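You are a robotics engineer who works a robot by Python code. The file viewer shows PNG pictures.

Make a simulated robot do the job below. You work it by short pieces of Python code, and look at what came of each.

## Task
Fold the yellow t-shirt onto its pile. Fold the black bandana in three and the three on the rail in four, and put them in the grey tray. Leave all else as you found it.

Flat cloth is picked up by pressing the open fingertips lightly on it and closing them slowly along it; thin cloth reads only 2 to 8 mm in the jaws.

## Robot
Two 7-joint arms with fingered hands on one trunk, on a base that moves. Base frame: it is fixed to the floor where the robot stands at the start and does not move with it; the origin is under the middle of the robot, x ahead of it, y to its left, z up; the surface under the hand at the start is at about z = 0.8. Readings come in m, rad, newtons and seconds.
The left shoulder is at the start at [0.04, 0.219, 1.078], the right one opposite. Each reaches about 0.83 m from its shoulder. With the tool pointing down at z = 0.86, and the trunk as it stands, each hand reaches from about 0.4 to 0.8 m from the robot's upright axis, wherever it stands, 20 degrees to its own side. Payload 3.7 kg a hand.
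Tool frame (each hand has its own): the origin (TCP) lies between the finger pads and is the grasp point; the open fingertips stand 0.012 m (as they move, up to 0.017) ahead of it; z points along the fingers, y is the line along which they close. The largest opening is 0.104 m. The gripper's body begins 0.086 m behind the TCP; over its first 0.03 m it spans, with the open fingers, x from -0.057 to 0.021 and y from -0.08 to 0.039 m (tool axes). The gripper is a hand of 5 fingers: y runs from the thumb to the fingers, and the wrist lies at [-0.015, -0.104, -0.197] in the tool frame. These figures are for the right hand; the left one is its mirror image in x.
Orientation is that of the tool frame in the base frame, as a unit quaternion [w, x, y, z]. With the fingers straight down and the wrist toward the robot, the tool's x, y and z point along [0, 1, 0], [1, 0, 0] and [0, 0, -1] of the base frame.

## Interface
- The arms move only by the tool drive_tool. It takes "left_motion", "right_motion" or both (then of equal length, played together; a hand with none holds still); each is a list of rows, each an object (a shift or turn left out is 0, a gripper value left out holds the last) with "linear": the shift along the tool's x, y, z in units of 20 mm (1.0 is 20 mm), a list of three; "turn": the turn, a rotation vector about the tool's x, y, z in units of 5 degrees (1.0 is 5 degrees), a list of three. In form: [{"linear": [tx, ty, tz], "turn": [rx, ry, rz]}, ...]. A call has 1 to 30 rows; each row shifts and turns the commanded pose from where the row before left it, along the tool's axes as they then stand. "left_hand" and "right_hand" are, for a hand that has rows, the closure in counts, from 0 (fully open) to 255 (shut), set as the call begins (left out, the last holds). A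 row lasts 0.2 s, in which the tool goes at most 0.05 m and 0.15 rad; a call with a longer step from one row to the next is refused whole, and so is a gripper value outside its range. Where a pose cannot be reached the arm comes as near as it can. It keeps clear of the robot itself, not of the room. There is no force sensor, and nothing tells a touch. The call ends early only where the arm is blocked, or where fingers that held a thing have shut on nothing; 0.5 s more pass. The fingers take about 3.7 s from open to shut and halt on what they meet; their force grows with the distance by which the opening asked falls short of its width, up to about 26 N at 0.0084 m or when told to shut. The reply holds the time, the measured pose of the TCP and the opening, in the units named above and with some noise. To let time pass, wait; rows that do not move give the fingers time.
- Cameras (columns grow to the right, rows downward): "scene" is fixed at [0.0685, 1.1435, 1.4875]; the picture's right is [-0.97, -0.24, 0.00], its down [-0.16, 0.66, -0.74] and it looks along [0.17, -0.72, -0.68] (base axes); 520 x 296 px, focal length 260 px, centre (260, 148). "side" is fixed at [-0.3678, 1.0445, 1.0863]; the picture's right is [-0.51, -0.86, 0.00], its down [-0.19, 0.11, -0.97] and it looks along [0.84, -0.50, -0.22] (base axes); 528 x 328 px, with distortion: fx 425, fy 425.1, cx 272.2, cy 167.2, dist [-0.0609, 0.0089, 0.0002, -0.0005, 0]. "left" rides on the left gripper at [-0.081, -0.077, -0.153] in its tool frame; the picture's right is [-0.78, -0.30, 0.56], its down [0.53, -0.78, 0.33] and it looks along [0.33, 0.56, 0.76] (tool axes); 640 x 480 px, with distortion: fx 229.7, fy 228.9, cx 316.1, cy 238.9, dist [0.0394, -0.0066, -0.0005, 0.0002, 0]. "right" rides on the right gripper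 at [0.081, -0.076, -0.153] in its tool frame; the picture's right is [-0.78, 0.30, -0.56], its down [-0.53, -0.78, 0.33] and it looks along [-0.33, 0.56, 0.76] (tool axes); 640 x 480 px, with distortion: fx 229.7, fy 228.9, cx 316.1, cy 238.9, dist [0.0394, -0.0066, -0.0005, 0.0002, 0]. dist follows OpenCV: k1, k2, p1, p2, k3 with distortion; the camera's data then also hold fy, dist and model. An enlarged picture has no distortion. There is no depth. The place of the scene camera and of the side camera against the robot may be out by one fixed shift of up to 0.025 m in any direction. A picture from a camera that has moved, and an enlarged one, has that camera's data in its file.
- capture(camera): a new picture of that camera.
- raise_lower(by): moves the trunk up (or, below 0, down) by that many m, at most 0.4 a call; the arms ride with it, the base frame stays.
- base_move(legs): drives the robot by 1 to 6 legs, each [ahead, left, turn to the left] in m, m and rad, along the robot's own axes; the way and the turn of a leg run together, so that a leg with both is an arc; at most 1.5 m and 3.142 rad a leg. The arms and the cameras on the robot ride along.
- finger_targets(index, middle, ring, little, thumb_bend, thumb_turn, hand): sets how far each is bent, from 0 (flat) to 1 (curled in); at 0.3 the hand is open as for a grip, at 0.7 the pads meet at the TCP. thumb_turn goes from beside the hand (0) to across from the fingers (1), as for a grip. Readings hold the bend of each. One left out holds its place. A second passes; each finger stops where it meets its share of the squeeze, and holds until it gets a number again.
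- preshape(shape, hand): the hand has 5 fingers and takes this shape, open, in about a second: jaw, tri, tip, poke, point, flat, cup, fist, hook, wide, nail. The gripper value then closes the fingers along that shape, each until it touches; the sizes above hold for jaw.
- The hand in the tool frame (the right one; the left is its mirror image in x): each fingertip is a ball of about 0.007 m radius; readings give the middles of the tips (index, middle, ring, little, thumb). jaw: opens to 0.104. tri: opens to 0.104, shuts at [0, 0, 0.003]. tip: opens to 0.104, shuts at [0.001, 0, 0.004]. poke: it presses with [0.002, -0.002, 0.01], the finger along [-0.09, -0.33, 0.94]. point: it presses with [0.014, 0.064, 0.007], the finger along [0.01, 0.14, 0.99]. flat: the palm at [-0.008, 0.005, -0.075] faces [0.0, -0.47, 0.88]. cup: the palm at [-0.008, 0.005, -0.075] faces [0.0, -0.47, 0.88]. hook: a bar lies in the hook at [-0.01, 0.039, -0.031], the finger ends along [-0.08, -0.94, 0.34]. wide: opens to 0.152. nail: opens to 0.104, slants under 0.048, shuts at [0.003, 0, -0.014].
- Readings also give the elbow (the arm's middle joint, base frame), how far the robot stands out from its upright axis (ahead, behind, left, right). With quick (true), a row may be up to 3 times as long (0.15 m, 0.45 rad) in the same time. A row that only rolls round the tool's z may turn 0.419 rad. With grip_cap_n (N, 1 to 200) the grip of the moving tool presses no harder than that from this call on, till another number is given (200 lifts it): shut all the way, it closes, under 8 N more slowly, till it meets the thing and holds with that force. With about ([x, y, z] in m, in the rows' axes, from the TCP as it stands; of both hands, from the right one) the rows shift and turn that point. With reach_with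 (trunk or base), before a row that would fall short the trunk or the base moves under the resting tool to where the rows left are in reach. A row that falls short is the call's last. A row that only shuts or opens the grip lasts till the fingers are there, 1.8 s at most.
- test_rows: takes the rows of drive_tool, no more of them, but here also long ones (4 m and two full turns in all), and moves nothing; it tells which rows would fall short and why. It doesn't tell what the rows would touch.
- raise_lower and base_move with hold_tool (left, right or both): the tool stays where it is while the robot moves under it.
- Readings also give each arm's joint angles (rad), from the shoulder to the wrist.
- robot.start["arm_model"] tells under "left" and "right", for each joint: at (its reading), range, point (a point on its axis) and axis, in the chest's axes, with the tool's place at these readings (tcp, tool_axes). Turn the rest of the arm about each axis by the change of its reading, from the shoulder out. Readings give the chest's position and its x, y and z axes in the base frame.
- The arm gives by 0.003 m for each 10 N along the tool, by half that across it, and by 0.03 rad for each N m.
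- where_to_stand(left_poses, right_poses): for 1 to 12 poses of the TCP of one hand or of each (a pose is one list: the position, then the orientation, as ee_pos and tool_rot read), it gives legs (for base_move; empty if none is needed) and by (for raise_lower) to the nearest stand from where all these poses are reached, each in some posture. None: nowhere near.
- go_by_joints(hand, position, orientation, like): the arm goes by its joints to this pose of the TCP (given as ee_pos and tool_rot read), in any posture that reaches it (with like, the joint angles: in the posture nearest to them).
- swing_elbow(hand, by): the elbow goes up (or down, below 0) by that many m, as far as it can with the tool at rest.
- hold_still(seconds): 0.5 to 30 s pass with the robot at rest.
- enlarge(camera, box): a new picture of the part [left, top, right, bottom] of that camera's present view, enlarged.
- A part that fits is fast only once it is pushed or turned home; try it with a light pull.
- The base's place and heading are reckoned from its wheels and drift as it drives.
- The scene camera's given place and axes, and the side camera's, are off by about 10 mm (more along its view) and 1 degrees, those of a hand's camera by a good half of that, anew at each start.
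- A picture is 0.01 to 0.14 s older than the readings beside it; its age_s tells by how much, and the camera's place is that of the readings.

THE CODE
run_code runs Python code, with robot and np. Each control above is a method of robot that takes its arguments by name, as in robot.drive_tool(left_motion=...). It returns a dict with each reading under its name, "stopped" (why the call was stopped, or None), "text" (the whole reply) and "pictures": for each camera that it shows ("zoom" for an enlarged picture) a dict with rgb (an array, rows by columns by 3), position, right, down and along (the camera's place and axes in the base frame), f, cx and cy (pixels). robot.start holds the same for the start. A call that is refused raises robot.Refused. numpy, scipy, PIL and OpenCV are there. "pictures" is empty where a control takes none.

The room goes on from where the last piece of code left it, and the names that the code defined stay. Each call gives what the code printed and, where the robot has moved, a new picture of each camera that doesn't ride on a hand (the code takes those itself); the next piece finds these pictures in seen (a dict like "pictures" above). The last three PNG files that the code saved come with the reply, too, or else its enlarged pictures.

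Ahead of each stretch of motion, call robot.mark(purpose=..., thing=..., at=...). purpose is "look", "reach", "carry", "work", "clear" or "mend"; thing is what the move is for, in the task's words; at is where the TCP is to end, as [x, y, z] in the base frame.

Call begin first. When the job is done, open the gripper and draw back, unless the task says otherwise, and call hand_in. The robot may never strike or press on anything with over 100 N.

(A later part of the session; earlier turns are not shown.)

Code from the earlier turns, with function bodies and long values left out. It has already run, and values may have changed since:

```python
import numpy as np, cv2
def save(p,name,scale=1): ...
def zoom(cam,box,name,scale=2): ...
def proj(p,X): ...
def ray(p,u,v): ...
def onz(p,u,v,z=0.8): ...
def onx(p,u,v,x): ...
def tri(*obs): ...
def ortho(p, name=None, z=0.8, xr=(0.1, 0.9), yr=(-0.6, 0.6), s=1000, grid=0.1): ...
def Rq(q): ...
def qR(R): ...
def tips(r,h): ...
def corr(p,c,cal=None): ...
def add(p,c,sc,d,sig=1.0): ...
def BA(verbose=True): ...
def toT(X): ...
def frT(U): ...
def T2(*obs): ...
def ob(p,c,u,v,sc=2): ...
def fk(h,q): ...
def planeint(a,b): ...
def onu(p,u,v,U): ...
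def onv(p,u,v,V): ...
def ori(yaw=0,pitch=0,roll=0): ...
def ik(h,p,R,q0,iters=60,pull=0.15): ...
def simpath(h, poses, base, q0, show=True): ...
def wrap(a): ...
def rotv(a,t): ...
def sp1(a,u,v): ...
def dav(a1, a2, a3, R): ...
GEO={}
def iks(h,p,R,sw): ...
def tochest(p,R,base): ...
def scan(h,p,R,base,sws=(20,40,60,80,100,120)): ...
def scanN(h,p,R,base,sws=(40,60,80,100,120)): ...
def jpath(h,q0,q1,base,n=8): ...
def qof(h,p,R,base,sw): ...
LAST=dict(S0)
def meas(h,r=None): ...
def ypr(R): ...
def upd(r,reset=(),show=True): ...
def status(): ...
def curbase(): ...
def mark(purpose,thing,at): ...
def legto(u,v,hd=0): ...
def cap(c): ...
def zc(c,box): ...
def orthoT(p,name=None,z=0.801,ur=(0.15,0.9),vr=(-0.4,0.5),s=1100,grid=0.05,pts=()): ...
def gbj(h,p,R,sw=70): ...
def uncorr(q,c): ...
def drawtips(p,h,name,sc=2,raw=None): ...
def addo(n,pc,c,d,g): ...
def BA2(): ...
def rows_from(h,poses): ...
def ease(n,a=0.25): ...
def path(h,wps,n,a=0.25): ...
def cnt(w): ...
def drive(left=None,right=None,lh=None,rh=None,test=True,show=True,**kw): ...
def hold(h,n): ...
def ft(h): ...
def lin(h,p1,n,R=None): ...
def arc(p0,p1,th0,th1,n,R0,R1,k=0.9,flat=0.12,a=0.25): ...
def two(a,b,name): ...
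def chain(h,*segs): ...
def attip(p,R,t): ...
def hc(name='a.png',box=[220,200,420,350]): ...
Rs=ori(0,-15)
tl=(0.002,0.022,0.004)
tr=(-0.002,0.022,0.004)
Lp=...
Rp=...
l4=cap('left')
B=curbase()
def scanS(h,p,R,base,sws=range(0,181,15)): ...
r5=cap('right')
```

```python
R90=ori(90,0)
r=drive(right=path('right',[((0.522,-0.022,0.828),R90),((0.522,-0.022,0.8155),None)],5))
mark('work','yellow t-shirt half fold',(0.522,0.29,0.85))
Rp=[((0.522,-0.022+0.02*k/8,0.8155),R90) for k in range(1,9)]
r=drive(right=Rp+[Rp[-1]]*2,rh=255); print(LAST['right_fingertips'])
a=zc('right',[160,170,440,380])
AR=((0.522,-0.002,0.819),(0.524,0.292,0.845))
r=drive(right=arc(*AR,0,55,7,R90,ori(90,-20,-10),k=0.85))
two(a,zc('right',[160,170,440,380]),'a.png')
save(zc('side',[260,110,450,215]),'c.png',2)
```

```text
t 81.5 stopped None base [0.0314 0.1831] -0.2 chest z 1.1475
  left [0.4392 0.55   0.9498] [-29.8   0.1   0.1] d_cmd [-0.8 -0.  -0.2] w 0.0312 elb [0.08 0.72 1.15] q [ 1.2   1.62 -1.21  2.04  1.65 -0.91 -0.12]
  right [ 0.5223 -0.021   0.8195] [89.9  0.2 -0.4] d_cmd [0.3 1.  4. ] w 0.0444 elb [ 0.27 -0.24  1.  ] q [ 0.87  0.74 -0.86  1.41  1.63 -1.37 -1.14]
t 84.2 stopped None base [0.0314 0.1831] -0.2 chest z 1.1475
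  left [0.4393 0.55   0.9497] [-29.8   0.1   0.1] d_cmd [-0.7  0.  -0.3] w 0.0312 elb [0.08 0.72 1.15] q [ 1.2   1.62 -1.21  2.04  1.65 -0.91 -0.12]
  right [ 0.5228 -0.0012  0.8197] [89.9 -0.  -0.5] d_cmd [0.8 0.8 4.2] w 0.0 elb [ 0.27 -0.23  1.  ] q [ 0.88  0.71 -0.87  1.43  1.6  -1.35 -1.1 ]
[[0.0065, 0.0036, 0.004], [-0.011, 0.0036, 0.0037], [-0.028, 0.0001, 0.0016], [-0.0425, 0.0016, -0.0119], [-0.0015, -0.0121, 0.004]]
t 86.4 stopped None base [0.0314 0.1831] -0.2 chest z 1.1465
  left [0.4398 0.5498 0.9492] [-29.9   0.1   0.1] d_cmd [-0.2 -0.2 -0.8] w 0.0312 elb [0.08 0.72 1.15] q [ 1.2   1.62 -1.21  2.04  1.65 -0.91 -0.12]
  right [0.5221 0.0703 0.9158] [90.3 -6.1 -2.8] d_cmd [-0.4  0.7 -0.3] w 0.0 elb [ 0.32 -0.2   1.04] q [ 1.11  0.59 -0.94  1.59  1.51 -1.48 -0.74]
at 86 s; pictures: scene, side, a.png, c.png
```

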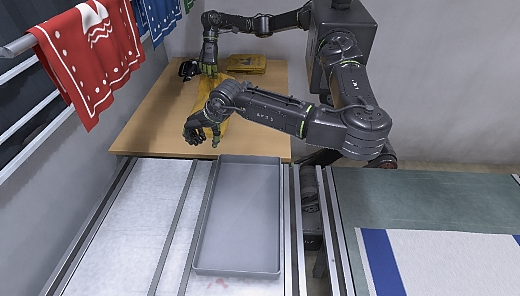

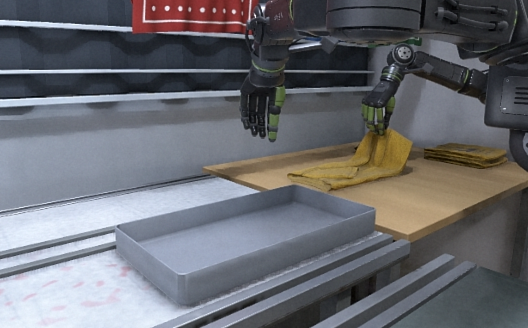

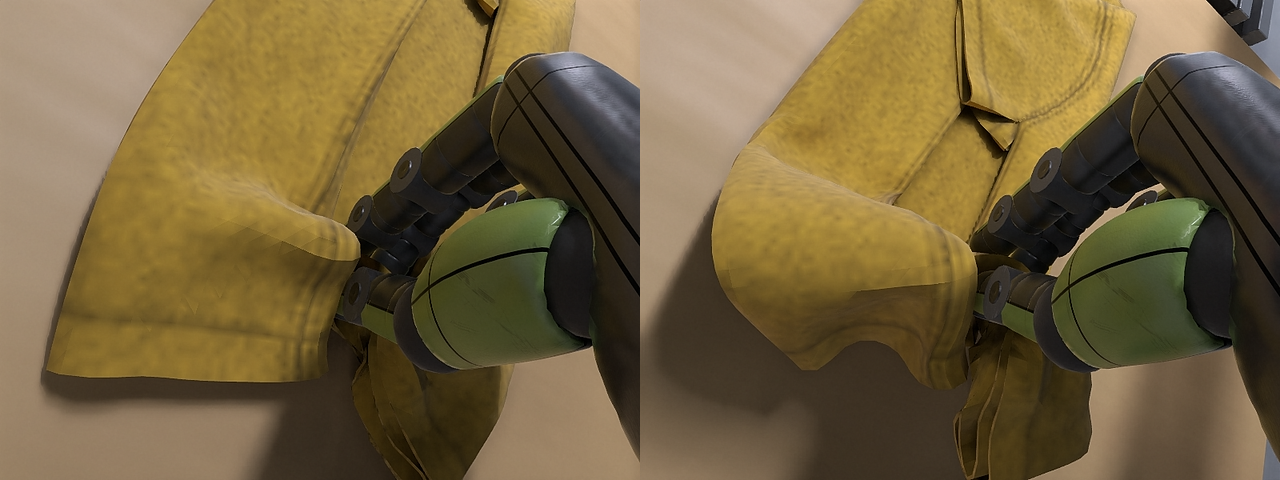

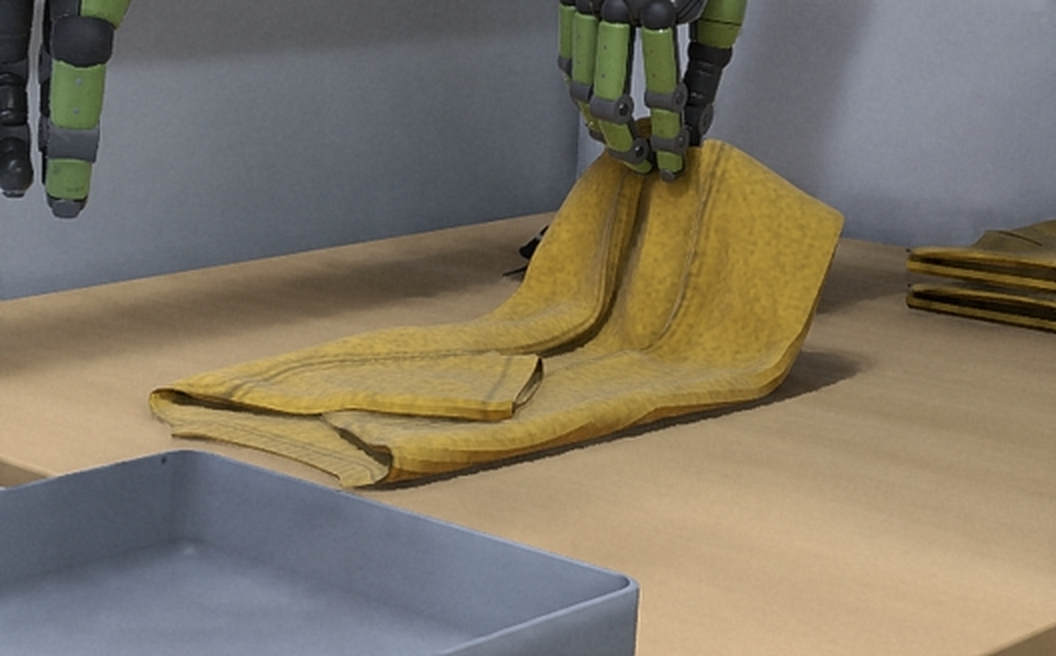

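```python
r=drive(right=arc(*AR,55,180,15,R90,ori(90,-20,-10),k=0.85))
l4=cap('left'); r5=cap('right')
two(orthoT(l4,z=0.815,ur=(0.38,0.68),vr=(0.08,0.42),s=1800),orthoT(r5,z=0.825,ur=(0.38,0.68),vr=(0.08,0.42),s=1800),'a.png')
two(zc('left',[300,40,640,300]),zc('right',[100,130,480,420]),'b.png')
save(zc('side',[260,110,450,215]),'c.png',2)
```

```text
t 89.9 stopped None base [0.0314 0.1831] -0.2 chest z 1.1465
  left [0.4397 0.5499 0.9491] [-29.9   0.1   0.1] d_cmd [-0.3 -0.1 -0.9] w 0.0312 elb [0.08 0.72 1.15] q [ 1.2   1.62 -1.21  2.05  1.64 -0.91 -0.11]
  right [0.5248 0.2928 0.8447] [ 89.9 -20.2 -10.2] d_cmd [ 0.8  0.8 -0.3] w 0.0 elb [ 0.38 -0.01  1.06] q [ 1.29 -0.05 -1.42  1.17  1.22 -1.27 -0.46]
at 90 s; pictures: scene, side, a.png, b.png, c.png
```

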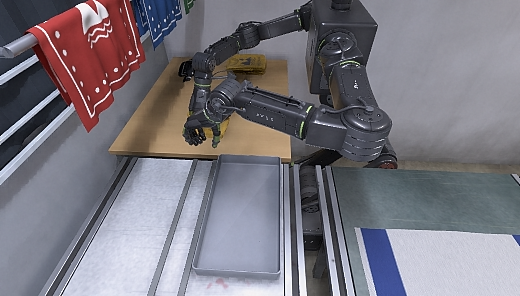

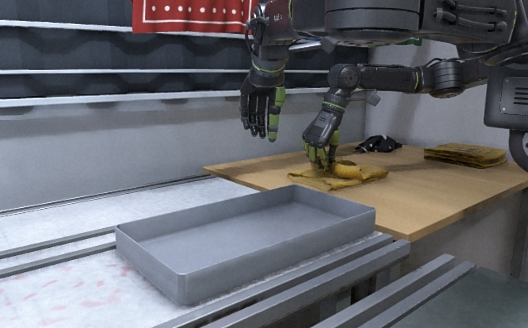

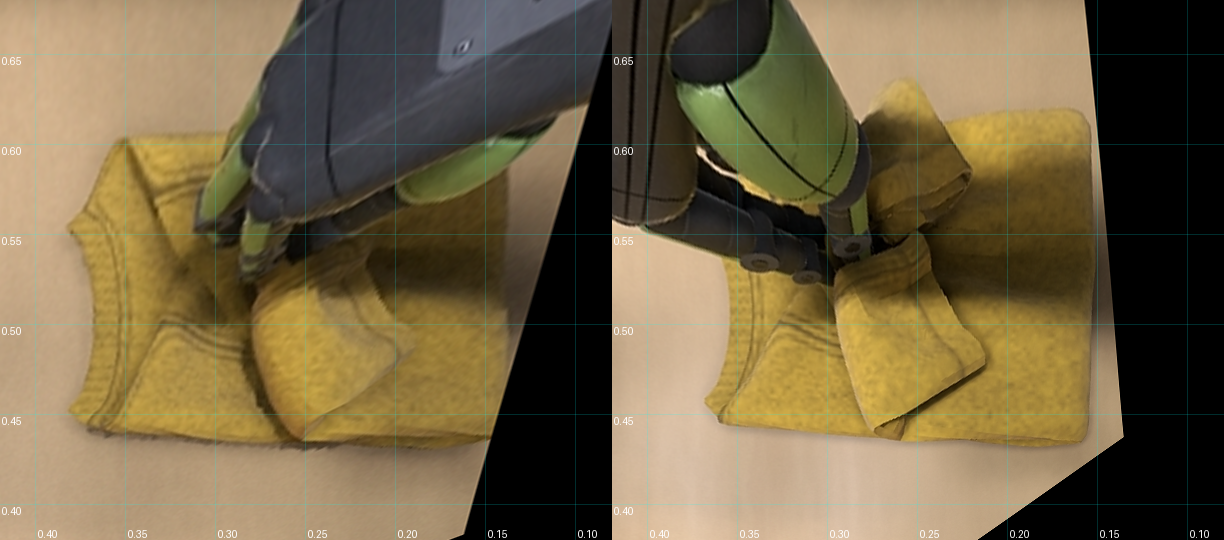

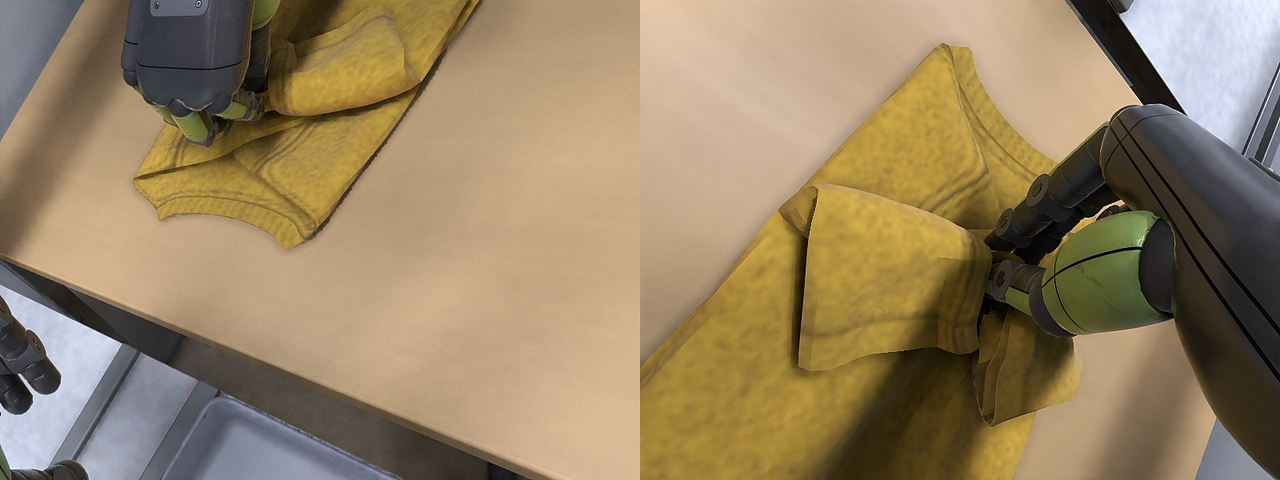

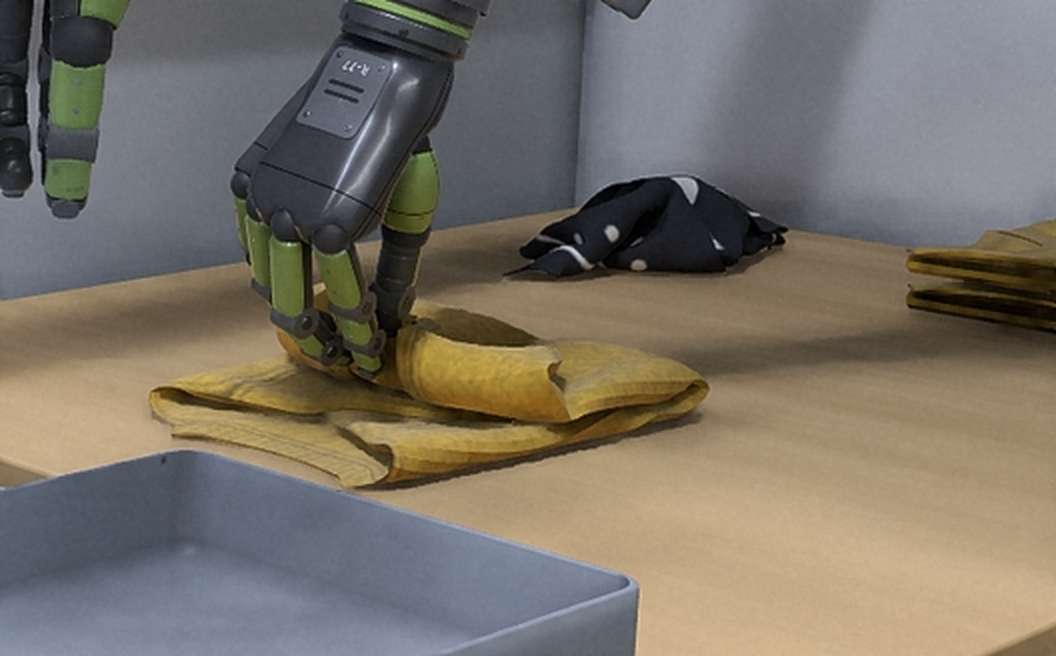

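```python
mark('work','yellow t-shirt hem',(0.52,0.33,0.84))
Rs=ori(90,-15,0); tr=(-0.011,0.027,0.004)
Rp=chain('right',([((0.524,0.30,0.85),ori(90,-15,-8))],5),([((0.524,0.29,0.895),ori(90,-12,-5)),attip((0.527,0.215,0.885),Rs,tr)],9))
r=drive(right=Rp,rh=cnt(0.04))
l4=cap('left'); r5=cap('right')
two(orthoT(l4,z=0.825,ur=(0.38,0.68),vr=(0.08,0.42),s=1800),orthoT(r5,z=0.835,ur=(0.38,0.68),vr=(0.08,0.42),s=1800),'a.png')
two(zc('left',[300,40,640,300]),zc('right',[100,130,480,420]),'b.png')
save(zc('side',[290,130,420,205]),'c.png',2)
```

```text
t 93.2 stopped None base [0.0314 0.1831] -0.2 chest z 1.1467
  left [0.4397 0.5498 0.9492] [-29.9   0.1   0.1] d_cmd [-0.3 -0.2 -0.8] w 0.0312 elb [0.08 0.72 1.15] q [ 1.2   1.62 -1.21  2.04  1.65 -0.91 -0.11]
  right [0.5163 0.1904 0.8958] [ 90.  -15.1  -0.2] d_cmd [ 0.3  0.5 -0.1] w 0.0415 elb [ 0.38 -0.11  1.09] q [ 1.36  0.28 -1.36  1.4   1.52 -1.34 -0.5 ]
at 93 s; pictures: scene, side, a.png, b.png, c.png
```

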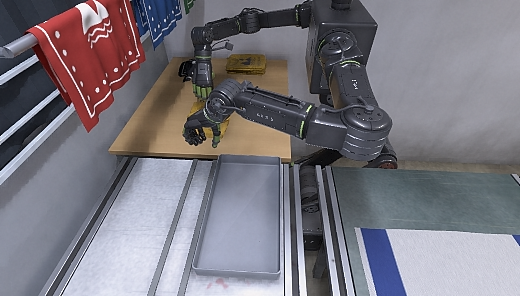

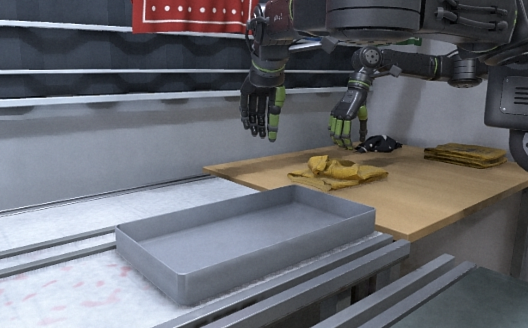

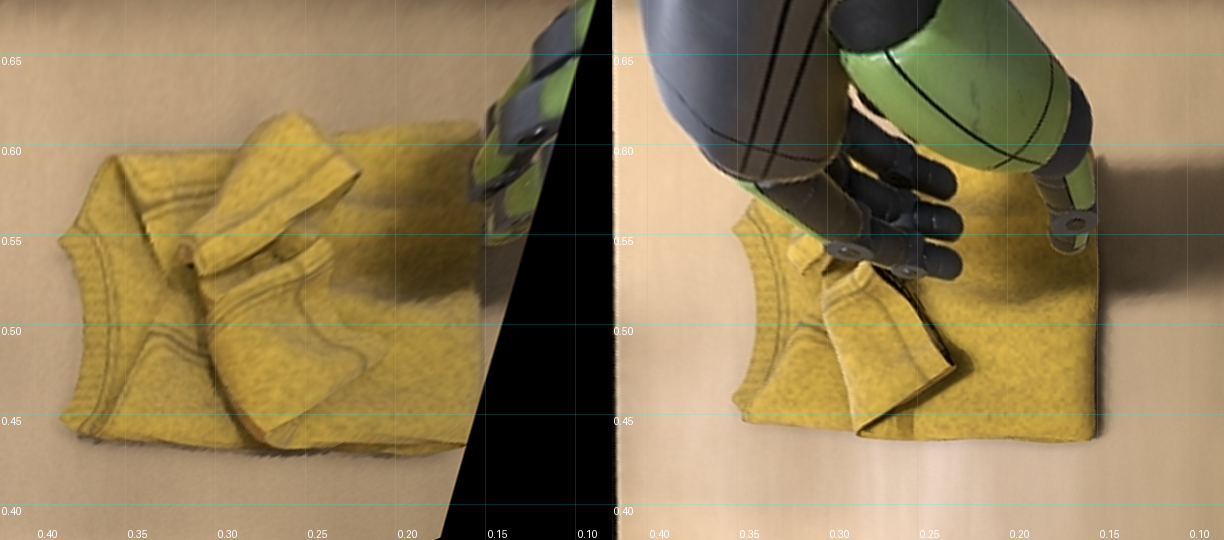

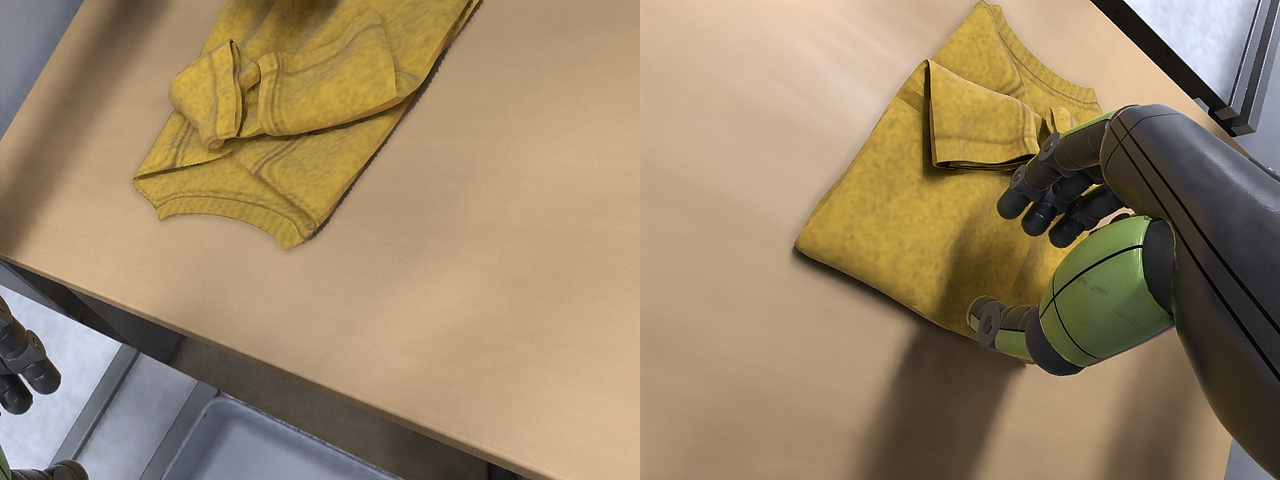

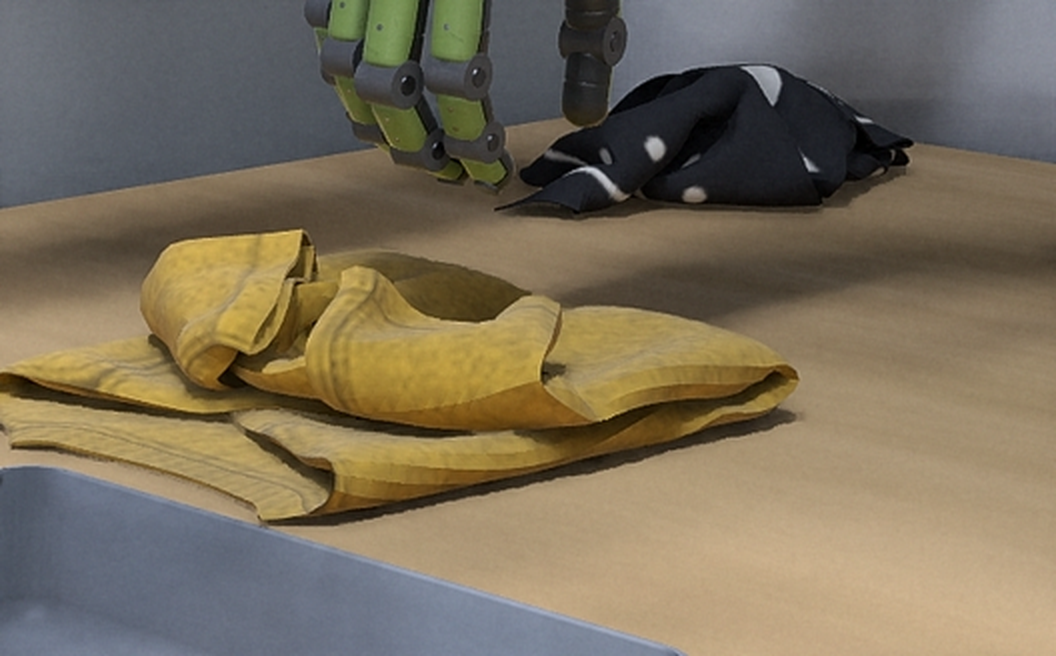

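```python
Rp=chain('right',([attip((0.527,0.218,0.838),Rs,tr)],4),([attip((0.527,0.28,0.836),Rs,tr),attip((0.527,0.355,0.831),Rs,tr),attip((0.527,0.378,0.84),Rs,tr),attip((0.52,0.37,0.90),ori(80,-10),tr)],16))
r=drive(right=Rp)
l4=cap('left'); r5=cap('right')
two(orthoT(l4,z=0.825,ur=(0.38,0.68),vr=(0.08,0.42),s=1800),orthoT(r5,z=0.835,ur=(0.38,0.68),vr=(0.08,0.42),s=1800),'a.png')
two(zc('left',[300,40,640,300]),cap('right'),'b.png')
save(zc('side',[290,130,420,205]),'c.png',2)
```

```text
t 97.5 stopped None base [0.0314 0.1831] -0.2 chest z 1.1465
  left [0.4397 0.5499 0.9492] [-29.9   0.1   0.1] d_cmd [-0.3 -0.1 -0.8] w 0.0312 elb [0.08 0.72 1.15] q [ 1.2   1.62 -1.21  2.05  1.64 -0.91 -0.11]
  right [0.505  0.3473 0.9078] [ 79.8 -10.2   0.1] d_cmd [ 0.4  0.9 -0.8] w 0.0415 elb [0.38 0.01 1.12] q [ 1.47 -0.09 -1.5   1.13  1.54 -1.14 -0.2 ]
at 98 s; pictures: scene, side, a.png, b.png, c.png
```

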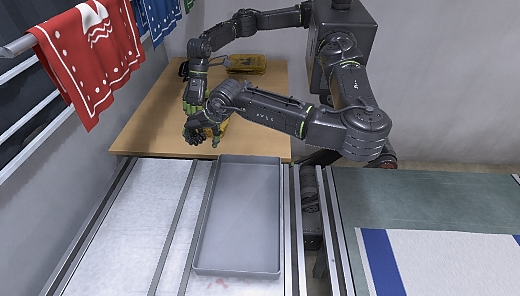

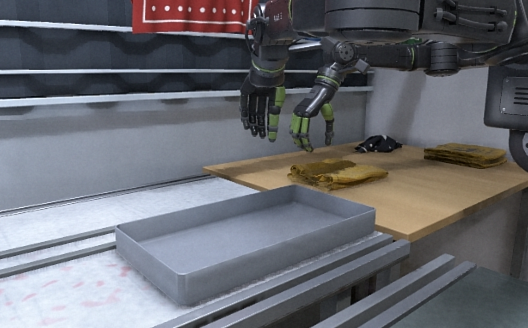

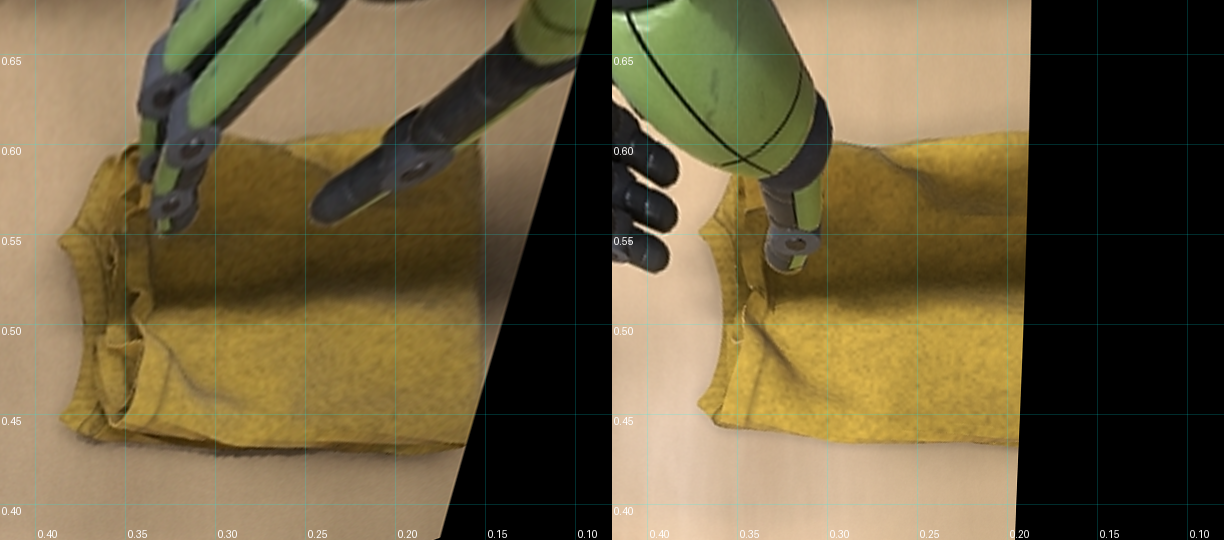

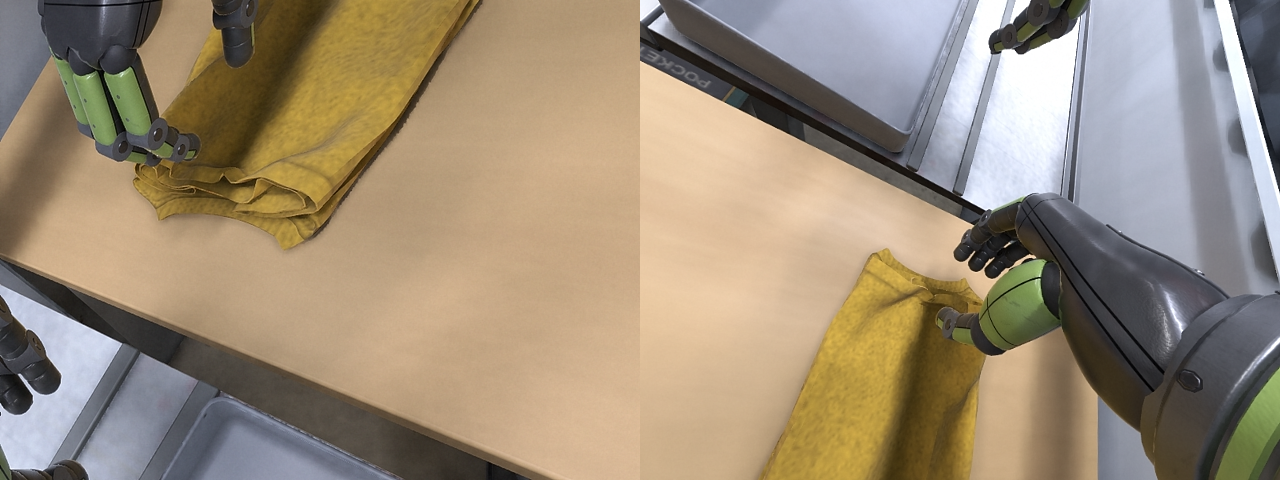

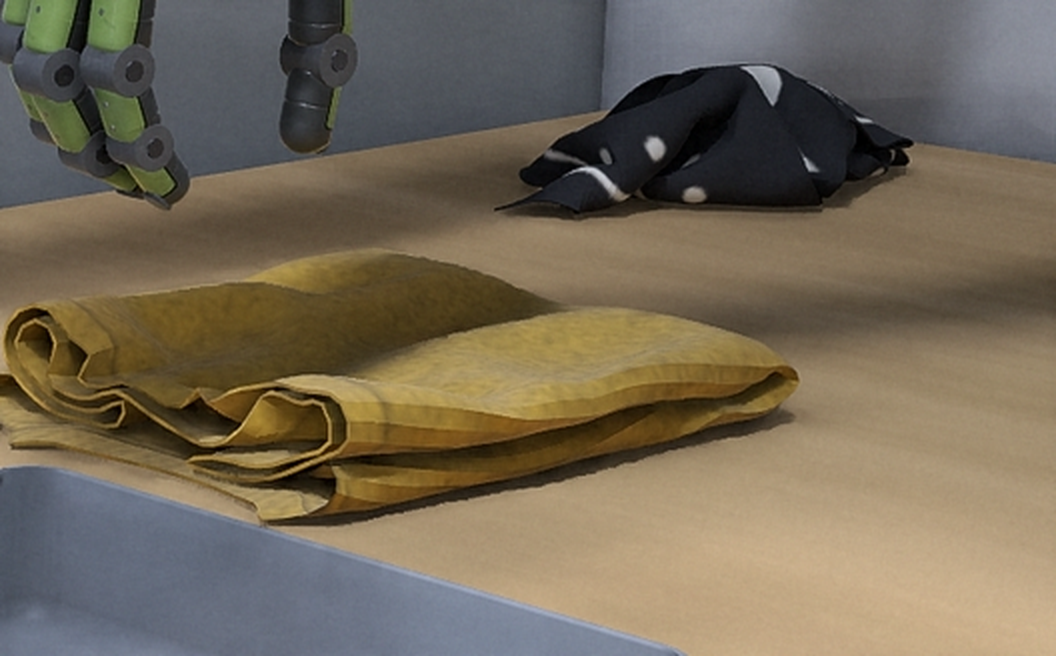

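```python
B=curbase()
q=simpath('right',[((0.522,-0.002,0.82),R90)]+arc(*AR,0,180,8,R90,ori(90,-20,-10),k=0.85),B,[0.9,0.77,-0.85,1.44,1.66,-1.4,-1.12],show=False); print(q.round(2),'actual [1.29 -0.05 -1.42 1.17 1.22 -1.27 -0.46]')
q=simpath('left',[((0.44,0.42,0.94),ori(-20,0)),((0.44,0.55,0.95),ori(-30,0))],B,[1.23,0.83,-1.39,2.28,0.82,-1.48,1.25],show=False); print(q.round(2),'actual [1.2 1.62 -1.21 2.04 1.65 -0.91 -0.12]')
q=simpath('right',[((0.6,-0.036,0.86),ori(0,15)),((0.588,-0.036,0.834),ori(0,30))],B,[0.91,0.61,-0.94,1.45,0.62,-1.18,0.69],show=False); print(q.round(2),'actual [0.5 0.82 -0.87 1.94 -0.13 -0.94 1.19]')
wp=[((0.52,0.25,0.91),ori(0,-8)),((0.521,0.168,0.885),ori(-85,-8)),((0.521,0.168,0.823),ori(-85,-8))]
simpath('right',wp,B,LAST['right_joint angles'])
print(robot.test_rows(right_motion=rows_from('right',path('right',wp,28)))['text'])
for base in [B,(-0.1,0.183,0,1.147),(-0.2,0.183,0,1.147),(-0.2,0.22,0,1.147)]:
    print(base)
    for p,R in [((0.49,-0.252,1.03),ori(5,40)),((0.35,-0.252,0.87),ori(5,40))]:
        pc,Rc,Rb,c=tochest(p,R,base)
        for sw in(0,20,40,60):
            for q,mg,E,W in iks('right',pc,Rc,sw):
                if q[5]<0 and q[1]<1.57: print('  ',p,sw,q.round(2),'m%.2f'%mg,(Rb@E+c).round(2),(Rb@W+c).round(2))
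```

```text
[ 1.24 -0.06 -1.35  1.16  1.16 -1.32 -0.49] actual [1.29 -0.05 -1.42 1.17 1.22 -1.27 -0.46]
[ 1.27  1.61 -1.28  2.03  1.65 -0.91 -0.12] actual [1.2 1.62 -1.21 2.04 1.65 -0.91 -0.12]
[ 0.51  0.82 -0.88  1.93 -0.13 -0.93  1.19] actual [0.5 0.82 -0.87 1.94 -0.13 -0.94 1.19]
right [0.52 0.25 0.91] err 0.000 q [ 1.57  0.1  -1.66  1.56  1.07 -1.44  1.51] elb [ 0.39 -0.05  1.15] wr [0.44 0.23 1.12]
right [0.521 0.168 0.885] err 0.000 q [ 1.63  0.01 -1.84  1.28  1.5  -1.8   2.73] elb [ 0.39 -0.02  1.16] wr [0.5  0.24 1.09]
right [0.521 0.168 0.823] err 0.000 q [ 1.54 -0.03 -1.93  1.22  1.46 -1.69  2.74] elb [ 0.39 -0.01  1.13] wr [0.5  0.24 1.03]
every row is in reach
right fingertips at the last pose, as now bent (base frame): [[0.5, 0.226, 0.815], [0.484, 0.221, 0.816], [0.467, 0.216, 0.819], [0.454, 0.209, 0.831], [0.481, 0.277, 0.824]]
(np.float64(0.0342), np.float64(0.1835), np.float64(-0.2045626164460755), np.float64(1.1465))
   (0.49, -0.252, 1.03) 0 [ 0.32  0.35  0.8   2.14  0.92 -1.47 -0.43] m0.37 [ 0.18 -0.16  0.87] [ 0.29 -0.28  1.11]
   (0.49, -0.252, 1.03) 20 [ 0.09  0.56  0.71  2.14  1.02 -1.21 -0.24] m0.37 [ 0.11 -0.22  0.89] [ 0.29 -0.28  1.11]
   (0.49, -0.252, 1.03) 40 [-0.15  0.79  0.67  2.14  1.09 -0.94 -0.07] m0.37 [ 0.06 -0.27  0.93] [ 0.29 -0.28  1.11]
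   (0.49, -0.252, 1.03) 60 [-0.46  1.02  0.73  2.14  1.09 -0.65  0.14] m0.37 [ 0.02 -0.31  1.  ] [ 0.29 -0.28  1.11]
   (0.35, -0.252, 0.87) 0 [-0.03 -0.08  1.28  2.17  1.27 -1.51 -1.03] m0.32 [ 0.07 -0.03  0.83] [ 0.15 -0.28  0.95]
   (0.35, -0.252, 0.87) 20 [-0.3   0.03  1.09  2.17  1.4  -1.2  -0.96] m0.35 [-0.01 -0.06  0.84] [ 0.15 -0.28  0.95]
   (0.35, -0.252, 0.87) 40 [-0.55  0.19  0.93  2.17  1.53 -0.88 -0.92] m0.35 [-0.08 -0.11  0.88] [ 0.15 -0.28  0.95]
   (0.35, -0.252, 0.87) 60 [-0.79  0.38  0.81  2.17  1.68 -0.56 -0.93] m0.35 [-0.12 -0.17  0.93] [ 0.15 -0.28  0.95]
(-0.1, 0.183, 0, 1.147)
   (0.49, -0.252, 1.03) 0 [ 0.57  0.37  0.51  1.73  0.73 -1.23 -0.48] m0.77 [ 0.11 -0.16  0.91] [ 0.29 -0.28  1.11]
   (0.49, -0.252, 1.03) 20 [ 0.46  0.6   0.32  1.73  0.86 -1.03 -0.27] m0.78 [ 0.07 -0.22  0.92] [ 0.29 -0.28  1.11]
   (0.49, -0.252, 1.03) 40 [ 0.38  0.85  0.13  1.73  0.95 -0.82 -0.06] m0.78 [ 0.03 -0.28  0.96] [ 0.29 -0.28  1.11]
   (0.49, -0.252, 1.03) 60 [ 0.37  1.11 -0.1   1.73  0.98 -0.59  0.19] m0.78 [ 0.01 -0.32  1.02] [ 0.29 -0.28  1.11]
   (0.35, -0.252, 0.87) 0 [ 0.07  0.08  0.87  1.95  1.05 -1.17 -0.9 ] m0.49 [-0.03 -0.08  0.83] [ 0.15 -0.28  0.95]
   (0.35, -0.252, 0.87) 20 [-0.13  0.28  0.69  1.95  1.15 -0.91 -0.74] m0.56 [-0.09 -0.14  0.85] [ 0.15 -0.28  0.95]
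   (0.35, -0.252, 0.87) 40 [-0.31  0.51  0.55  1.95  1.21 -0.63 -0.58] m0.56 [-0.13 -0.2   0.88] [ 0.15 -0.28  0.95]
   (0.35, -0.252, 0.87) 60 [-0.47  0.75  0.43  1.95  1.18 -0.35 -0.35] m0.56 [-0.15 -0.26  0.94] [ 0.15 -0.28  0.95]
(-0.2, 0.183, 0, 1.147)
   (0.49, -0.252, 1.03) 0 [ 0.82  0.39  0.33  1.29  0.7  -1.01 -0.57] m0.79 [ 0.07 -0.16  0.96] [ 0.29 -0.28  1.11]
   (0.49, -0.252, 1.03) 20 [ 0.78  0.58  0.07  1.29  0.86 -0.85 -0.38] m0.98 [ 0.04 -0.21  0.97] [ 0.29 -0.28  1.11]
   (0.49, -0.252, 1.03) 40 [ 0.8   0.78 -0.23  1.29  0.99 -0.68 -0.19] m1.19 [ 0.02 -0.26  1.  ] [ 0.29 -0.28  1.11]
   (0.49, -0.252, 1.03) 60 [ 0.93  0.97 -0.62  1.29  1.1  -0.49  0.01] m1.22 [-0.   -0.29  1.05] [ 0.29 -0.28  1.11]
   (0.35, -0.252, 0.87) 0 [ 0.25  0.2   0.65  1.68  0.94 -0.99 -0.86] m0.60 [-0.07 -0.11  0.85] [ 0.15 -0.28  0.95]
   (0.35, -0.252, 0.87) 20 [ 0.11  0.41  0.45  1.68  1.04 -0.76 -0.66] m0.81 [-0.11 -0.17  0.86] [ 0.15 -0.28  0.95]
   (0.35, -0.252, 0.87) 40 [ 0.02  0.65  0.25  1.68  1.09 -0.53 -0.45] m0.84 [-0.14 -0.23  0.9 ] [ 0.15 -0.28  0.95]
   (0.35, -0.252, 0.87) 60 [-0.04  0.89  0.04  1.68  1.   -0.29 -0.11] m0.84 [-0.15 -0.29  0.95] [ 0.15 -0.28  0.95]
(-0.2, 0.22, 0, 1.147)
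   (0.49, -0.252, 1.03) 0 [ 0.86  0.45  0.35  1.17  0.78 -1.   -0.66] m0.85 [ 0.07 -0.15  0.98] [ 0.29 -0.28  1.11]
   (0.49, -0.252, 1.03) 20 [ 0.82  0.63  0.08  1.17  0.97 -0.84 -0.5 ] m1.03 [ 0.04 -0.19  0.99] [ 0.29 -0.28  1.11]
   (0.49, -0.252, 1.03) 40 [ 0.84  0.82 -0.23  1.17  1.15 -0.67 -0.36] m1.14 [ 0.02 -0.23  1.01] [ 0.29 -0.28  1.11]
   (0.49, -0.252, 1.03) 60 [ 0.96  0.99 -0.62  1.17  1.34 -0.48 -0.24] m1.14 [-0.   -0.26  1.05] [ 0.29 -0.28  1.11]
   (0.35, -0.252, 0.87) 0 [ 0.29  0.26  0.71  1.57  1.01 -1.02 -0.93] m0.66 [-0.06 -0.1   0.86] [ 0.15 -0.28  0.95]
   (0.35, -0.252, 0.87) 20 [ 0.15  0.46  0.5   1.57  1.15 -0.8  -0.78] m0.86 [-0.1  -0.15  0.87] [ 0.15 -0.28  0.95]
   (0.35, -0.252, 0.87) 40 [ 0.04  0.68  0.3   1.57  1.28 -0.56 -0.64] m0.94 [-0.13 -0.2   0.9 ] [ 0.15 -0.28  0.95]
   (0.35, -0.252, 0.87) 60 [-0.03  0.91  0.09  1.57  1.39 -0.31 -0.49] m0.94 [-0.15 -0.25  0.95] [ 0.15 -0.28  0.95]
at 98 s; pictures: scene, side
```

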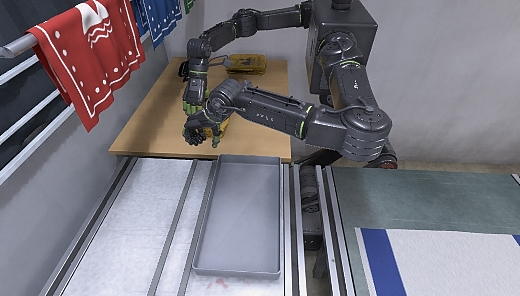

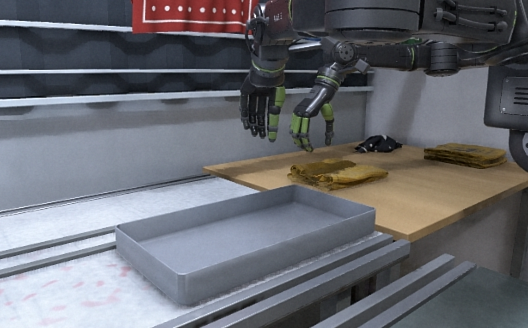

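```python
mark('reach','folded yellow t-shirt',(0.521,0.166,0.823))
Rg=ori(-90,-8)
wp=[((0.52,0.25,0.915),ori(0,-8)),((0.521,0.166,0.885),ori(-80,-8)),((0.521,0.166,0.858),Rg)]
r=drive(right=path('right',wp,28,a=0.12),rh=cnt(0.05))
r5=cap('right'); l4=cap('left')
two(orthoT(l4,z=0.815,ur=(0.38,0.68),vr=(0.08,0.42),s=1800,pts=ft('right')),orthoT(r5,z=0.82,ur=(0.38,0.68),vr=(0.08,0.42),s=1800,pts=ft('right')),'a.png')
save(zc('side',[290,130,420,205]),'c.png',2); print(ft('right'))
```

```text
t 103.5 stopped None base [0.0314 0.1831] -0.2 chest z 1.1449
  left [0.4397 0.55   0.9493] [-29.9   0.1   0.1] d_cmd [-0.3 -0.  -0.7] w 0.0312 elb [0.08 0.72 1.15] q [ 1.21  1.62 -1.21  2.05  1.65 -0.92 -0.11]
  right [0.5214 0.1666 0.8574] [-90.2  -7.8   0. ] d_cmd [ 0.4  0.6 -0.6] w 0.0492 elb [ 0.39 -0.02  1.12] q [ 1.52  0.01 -1.76  1.23  1.41 -1.85  2.79]
[[0.5271 0.1354 0.85  ]
 [0.5114 0.1352 0.85  ]
 [0.4933 0.1342 0.8534]
 [0.4779 0.131  0.8653]
 [0.5216 0.199  0.8582]]
at 104 s; pictures: scene, side, a.png, c.png
```

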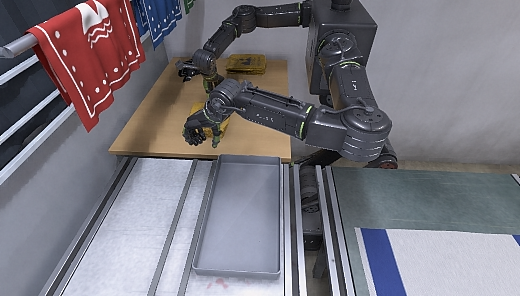

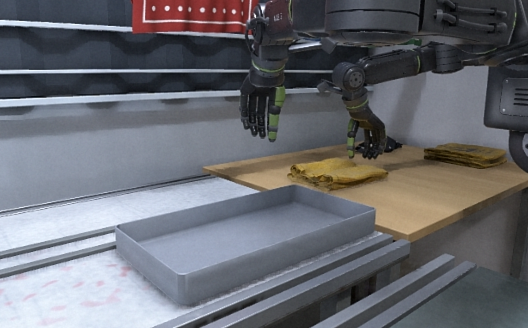

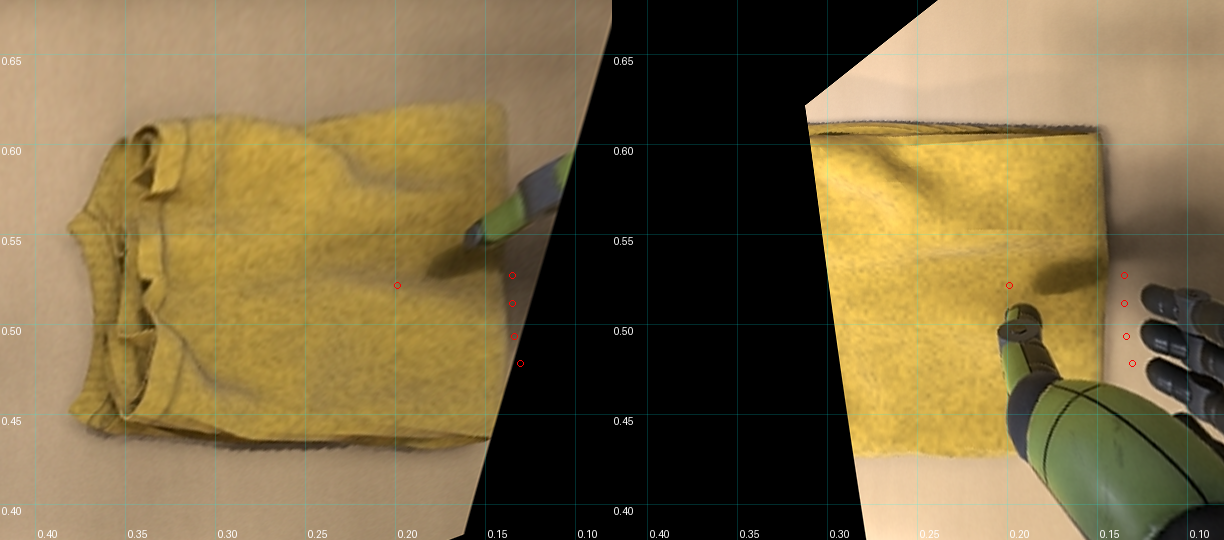

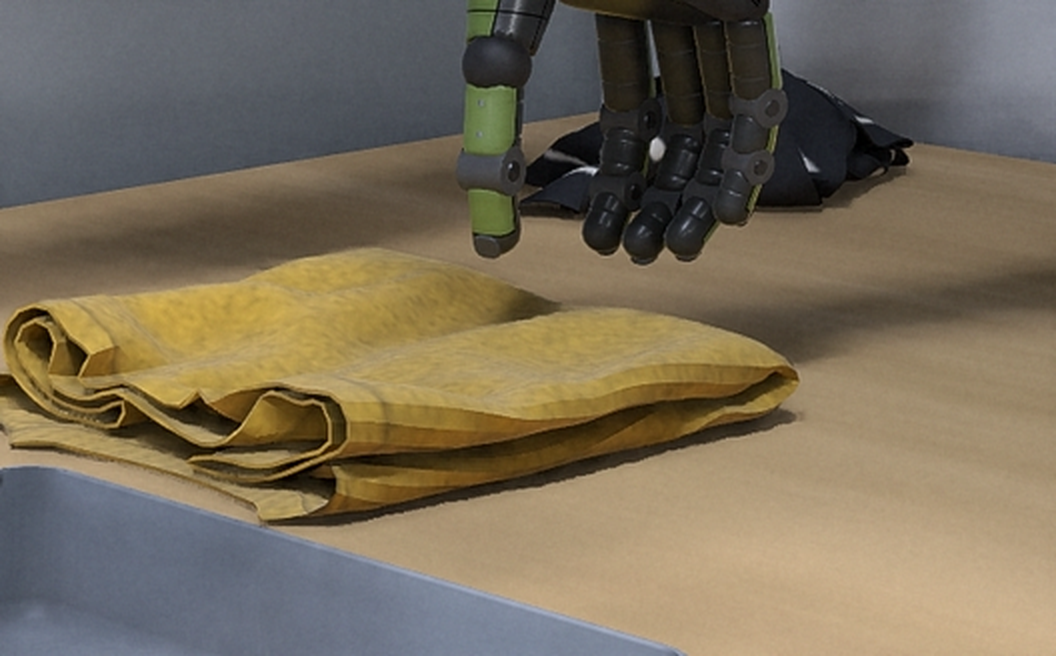

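```python
Rg=ori(-90,-5)
r=drive(right=path('right',[((0.522,0.164,0.835),Rg),((0.522,0.164,0.818),None)],6)); print(ft('right'))
Rp=[((0.522,0.164+0.02*k/9,0.818-0.002*k/9),Rg) for k in range(1,10)]
r=drive(right=Rp+[Rp[-1]]*2,rh=255); print(LAST['right_fingertips'])
a=zc('right',[160,170,440,380]); b=zc('side',[290,130,420,205])
mark('carry','folded yellow t-shirt',(0.35,-0.252,0.87))
r=drive(right=path('right',[((0.522,0.19,0.875),Rg)],6))
two(a,zc('right',[160,170,440,380]),'a.png')
save(b,'b.png',2); save(zc('side',[290,130,420,205]),'c.png',2)
```

```text
t 105.1 stopped None base [0.0314 0.1831] -0.2 chest z 1.1468
  left [0.4393 0.5498 0.9497] [-29.9   0.1   0.1] d_cmd [-0.7 -0.2 -0.3] w 0.0312 elb [0.08 0.72 1.15] q [ 1.2   1.62 -1.21  2.05  1.64 -0.91 -0.11]
  right [0.5223 0.164  0.8191] [-90.2  -5.1   0.1] d_cmd [ 0.3 -0.   1.1] w 0.0495 elb [ 0.38 -0.01  1.09] q [ 1.38 -0.03 -1.71  1.14  1.24 -1.89  2.75]
[[0.528  0.1325 0.8132]
 [0.5123 0.1323 0.8132]
 [0.4942 0.1315 0.8167]
 [0.4788 0.1289 0.8287]
 [0.5225 0.1964 0.8184]]
t 107.7 stopped None base [0.0314 0.1831] -0.2 chest z 1.1468
  left [0.4394 0.5499 0.9495] [-29.9   0.1   0.1] d_cmd [-0.6 -0.1 -0.5] w 0.0312 elb [0.08 0.72 1.15] q [ 1.2   1.62 -1.21  2.04  1.64 -0.91 -0.11]
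  right [0.5229 0.1848 0.8186] [-90.1  -5.3   0.2] d_cmd [0.9 0.8 2.6] w 0.0076 elb [0.38 0.01 1.08] q [ 1.37 -0.1  -1.7   1.06  1.24 -1.89  2.74]
[[0.0052, -0.0005, 0.0029], [-0.0105, 0.0003, 0.0031], [-0.0282, -0.0009, -0.0002], [-0.0429, 0.0004, -0.011], [-0.0003, -0.0264, 0.0038]]
t 110.1 stopped None base [0.0314 0.1831] -0.2 chest z 1.1468
  left [0.4396 0.55   0.9494] [-29.9   0.1   0.1] d_cmd [-0.4 -0.  -0.6] w 0.0312 elb [0.08 0.72 1.15] q [ 1.2   1.62 -1.21  2.05  1.64 -0.91 -0.11]
  right [0.5221 0.1909 0.8754] [-90.   -4.9  -0.1] d_cmd [0.1 0.9 0.4] w 0.0 elb [0.38 0.01 1.11] q [ 1.46 -0.09 -1.63  1.11  1.28 -2.    2.74]
at 112 s; pictures: scene, side, a.png, b.png, c.png
```

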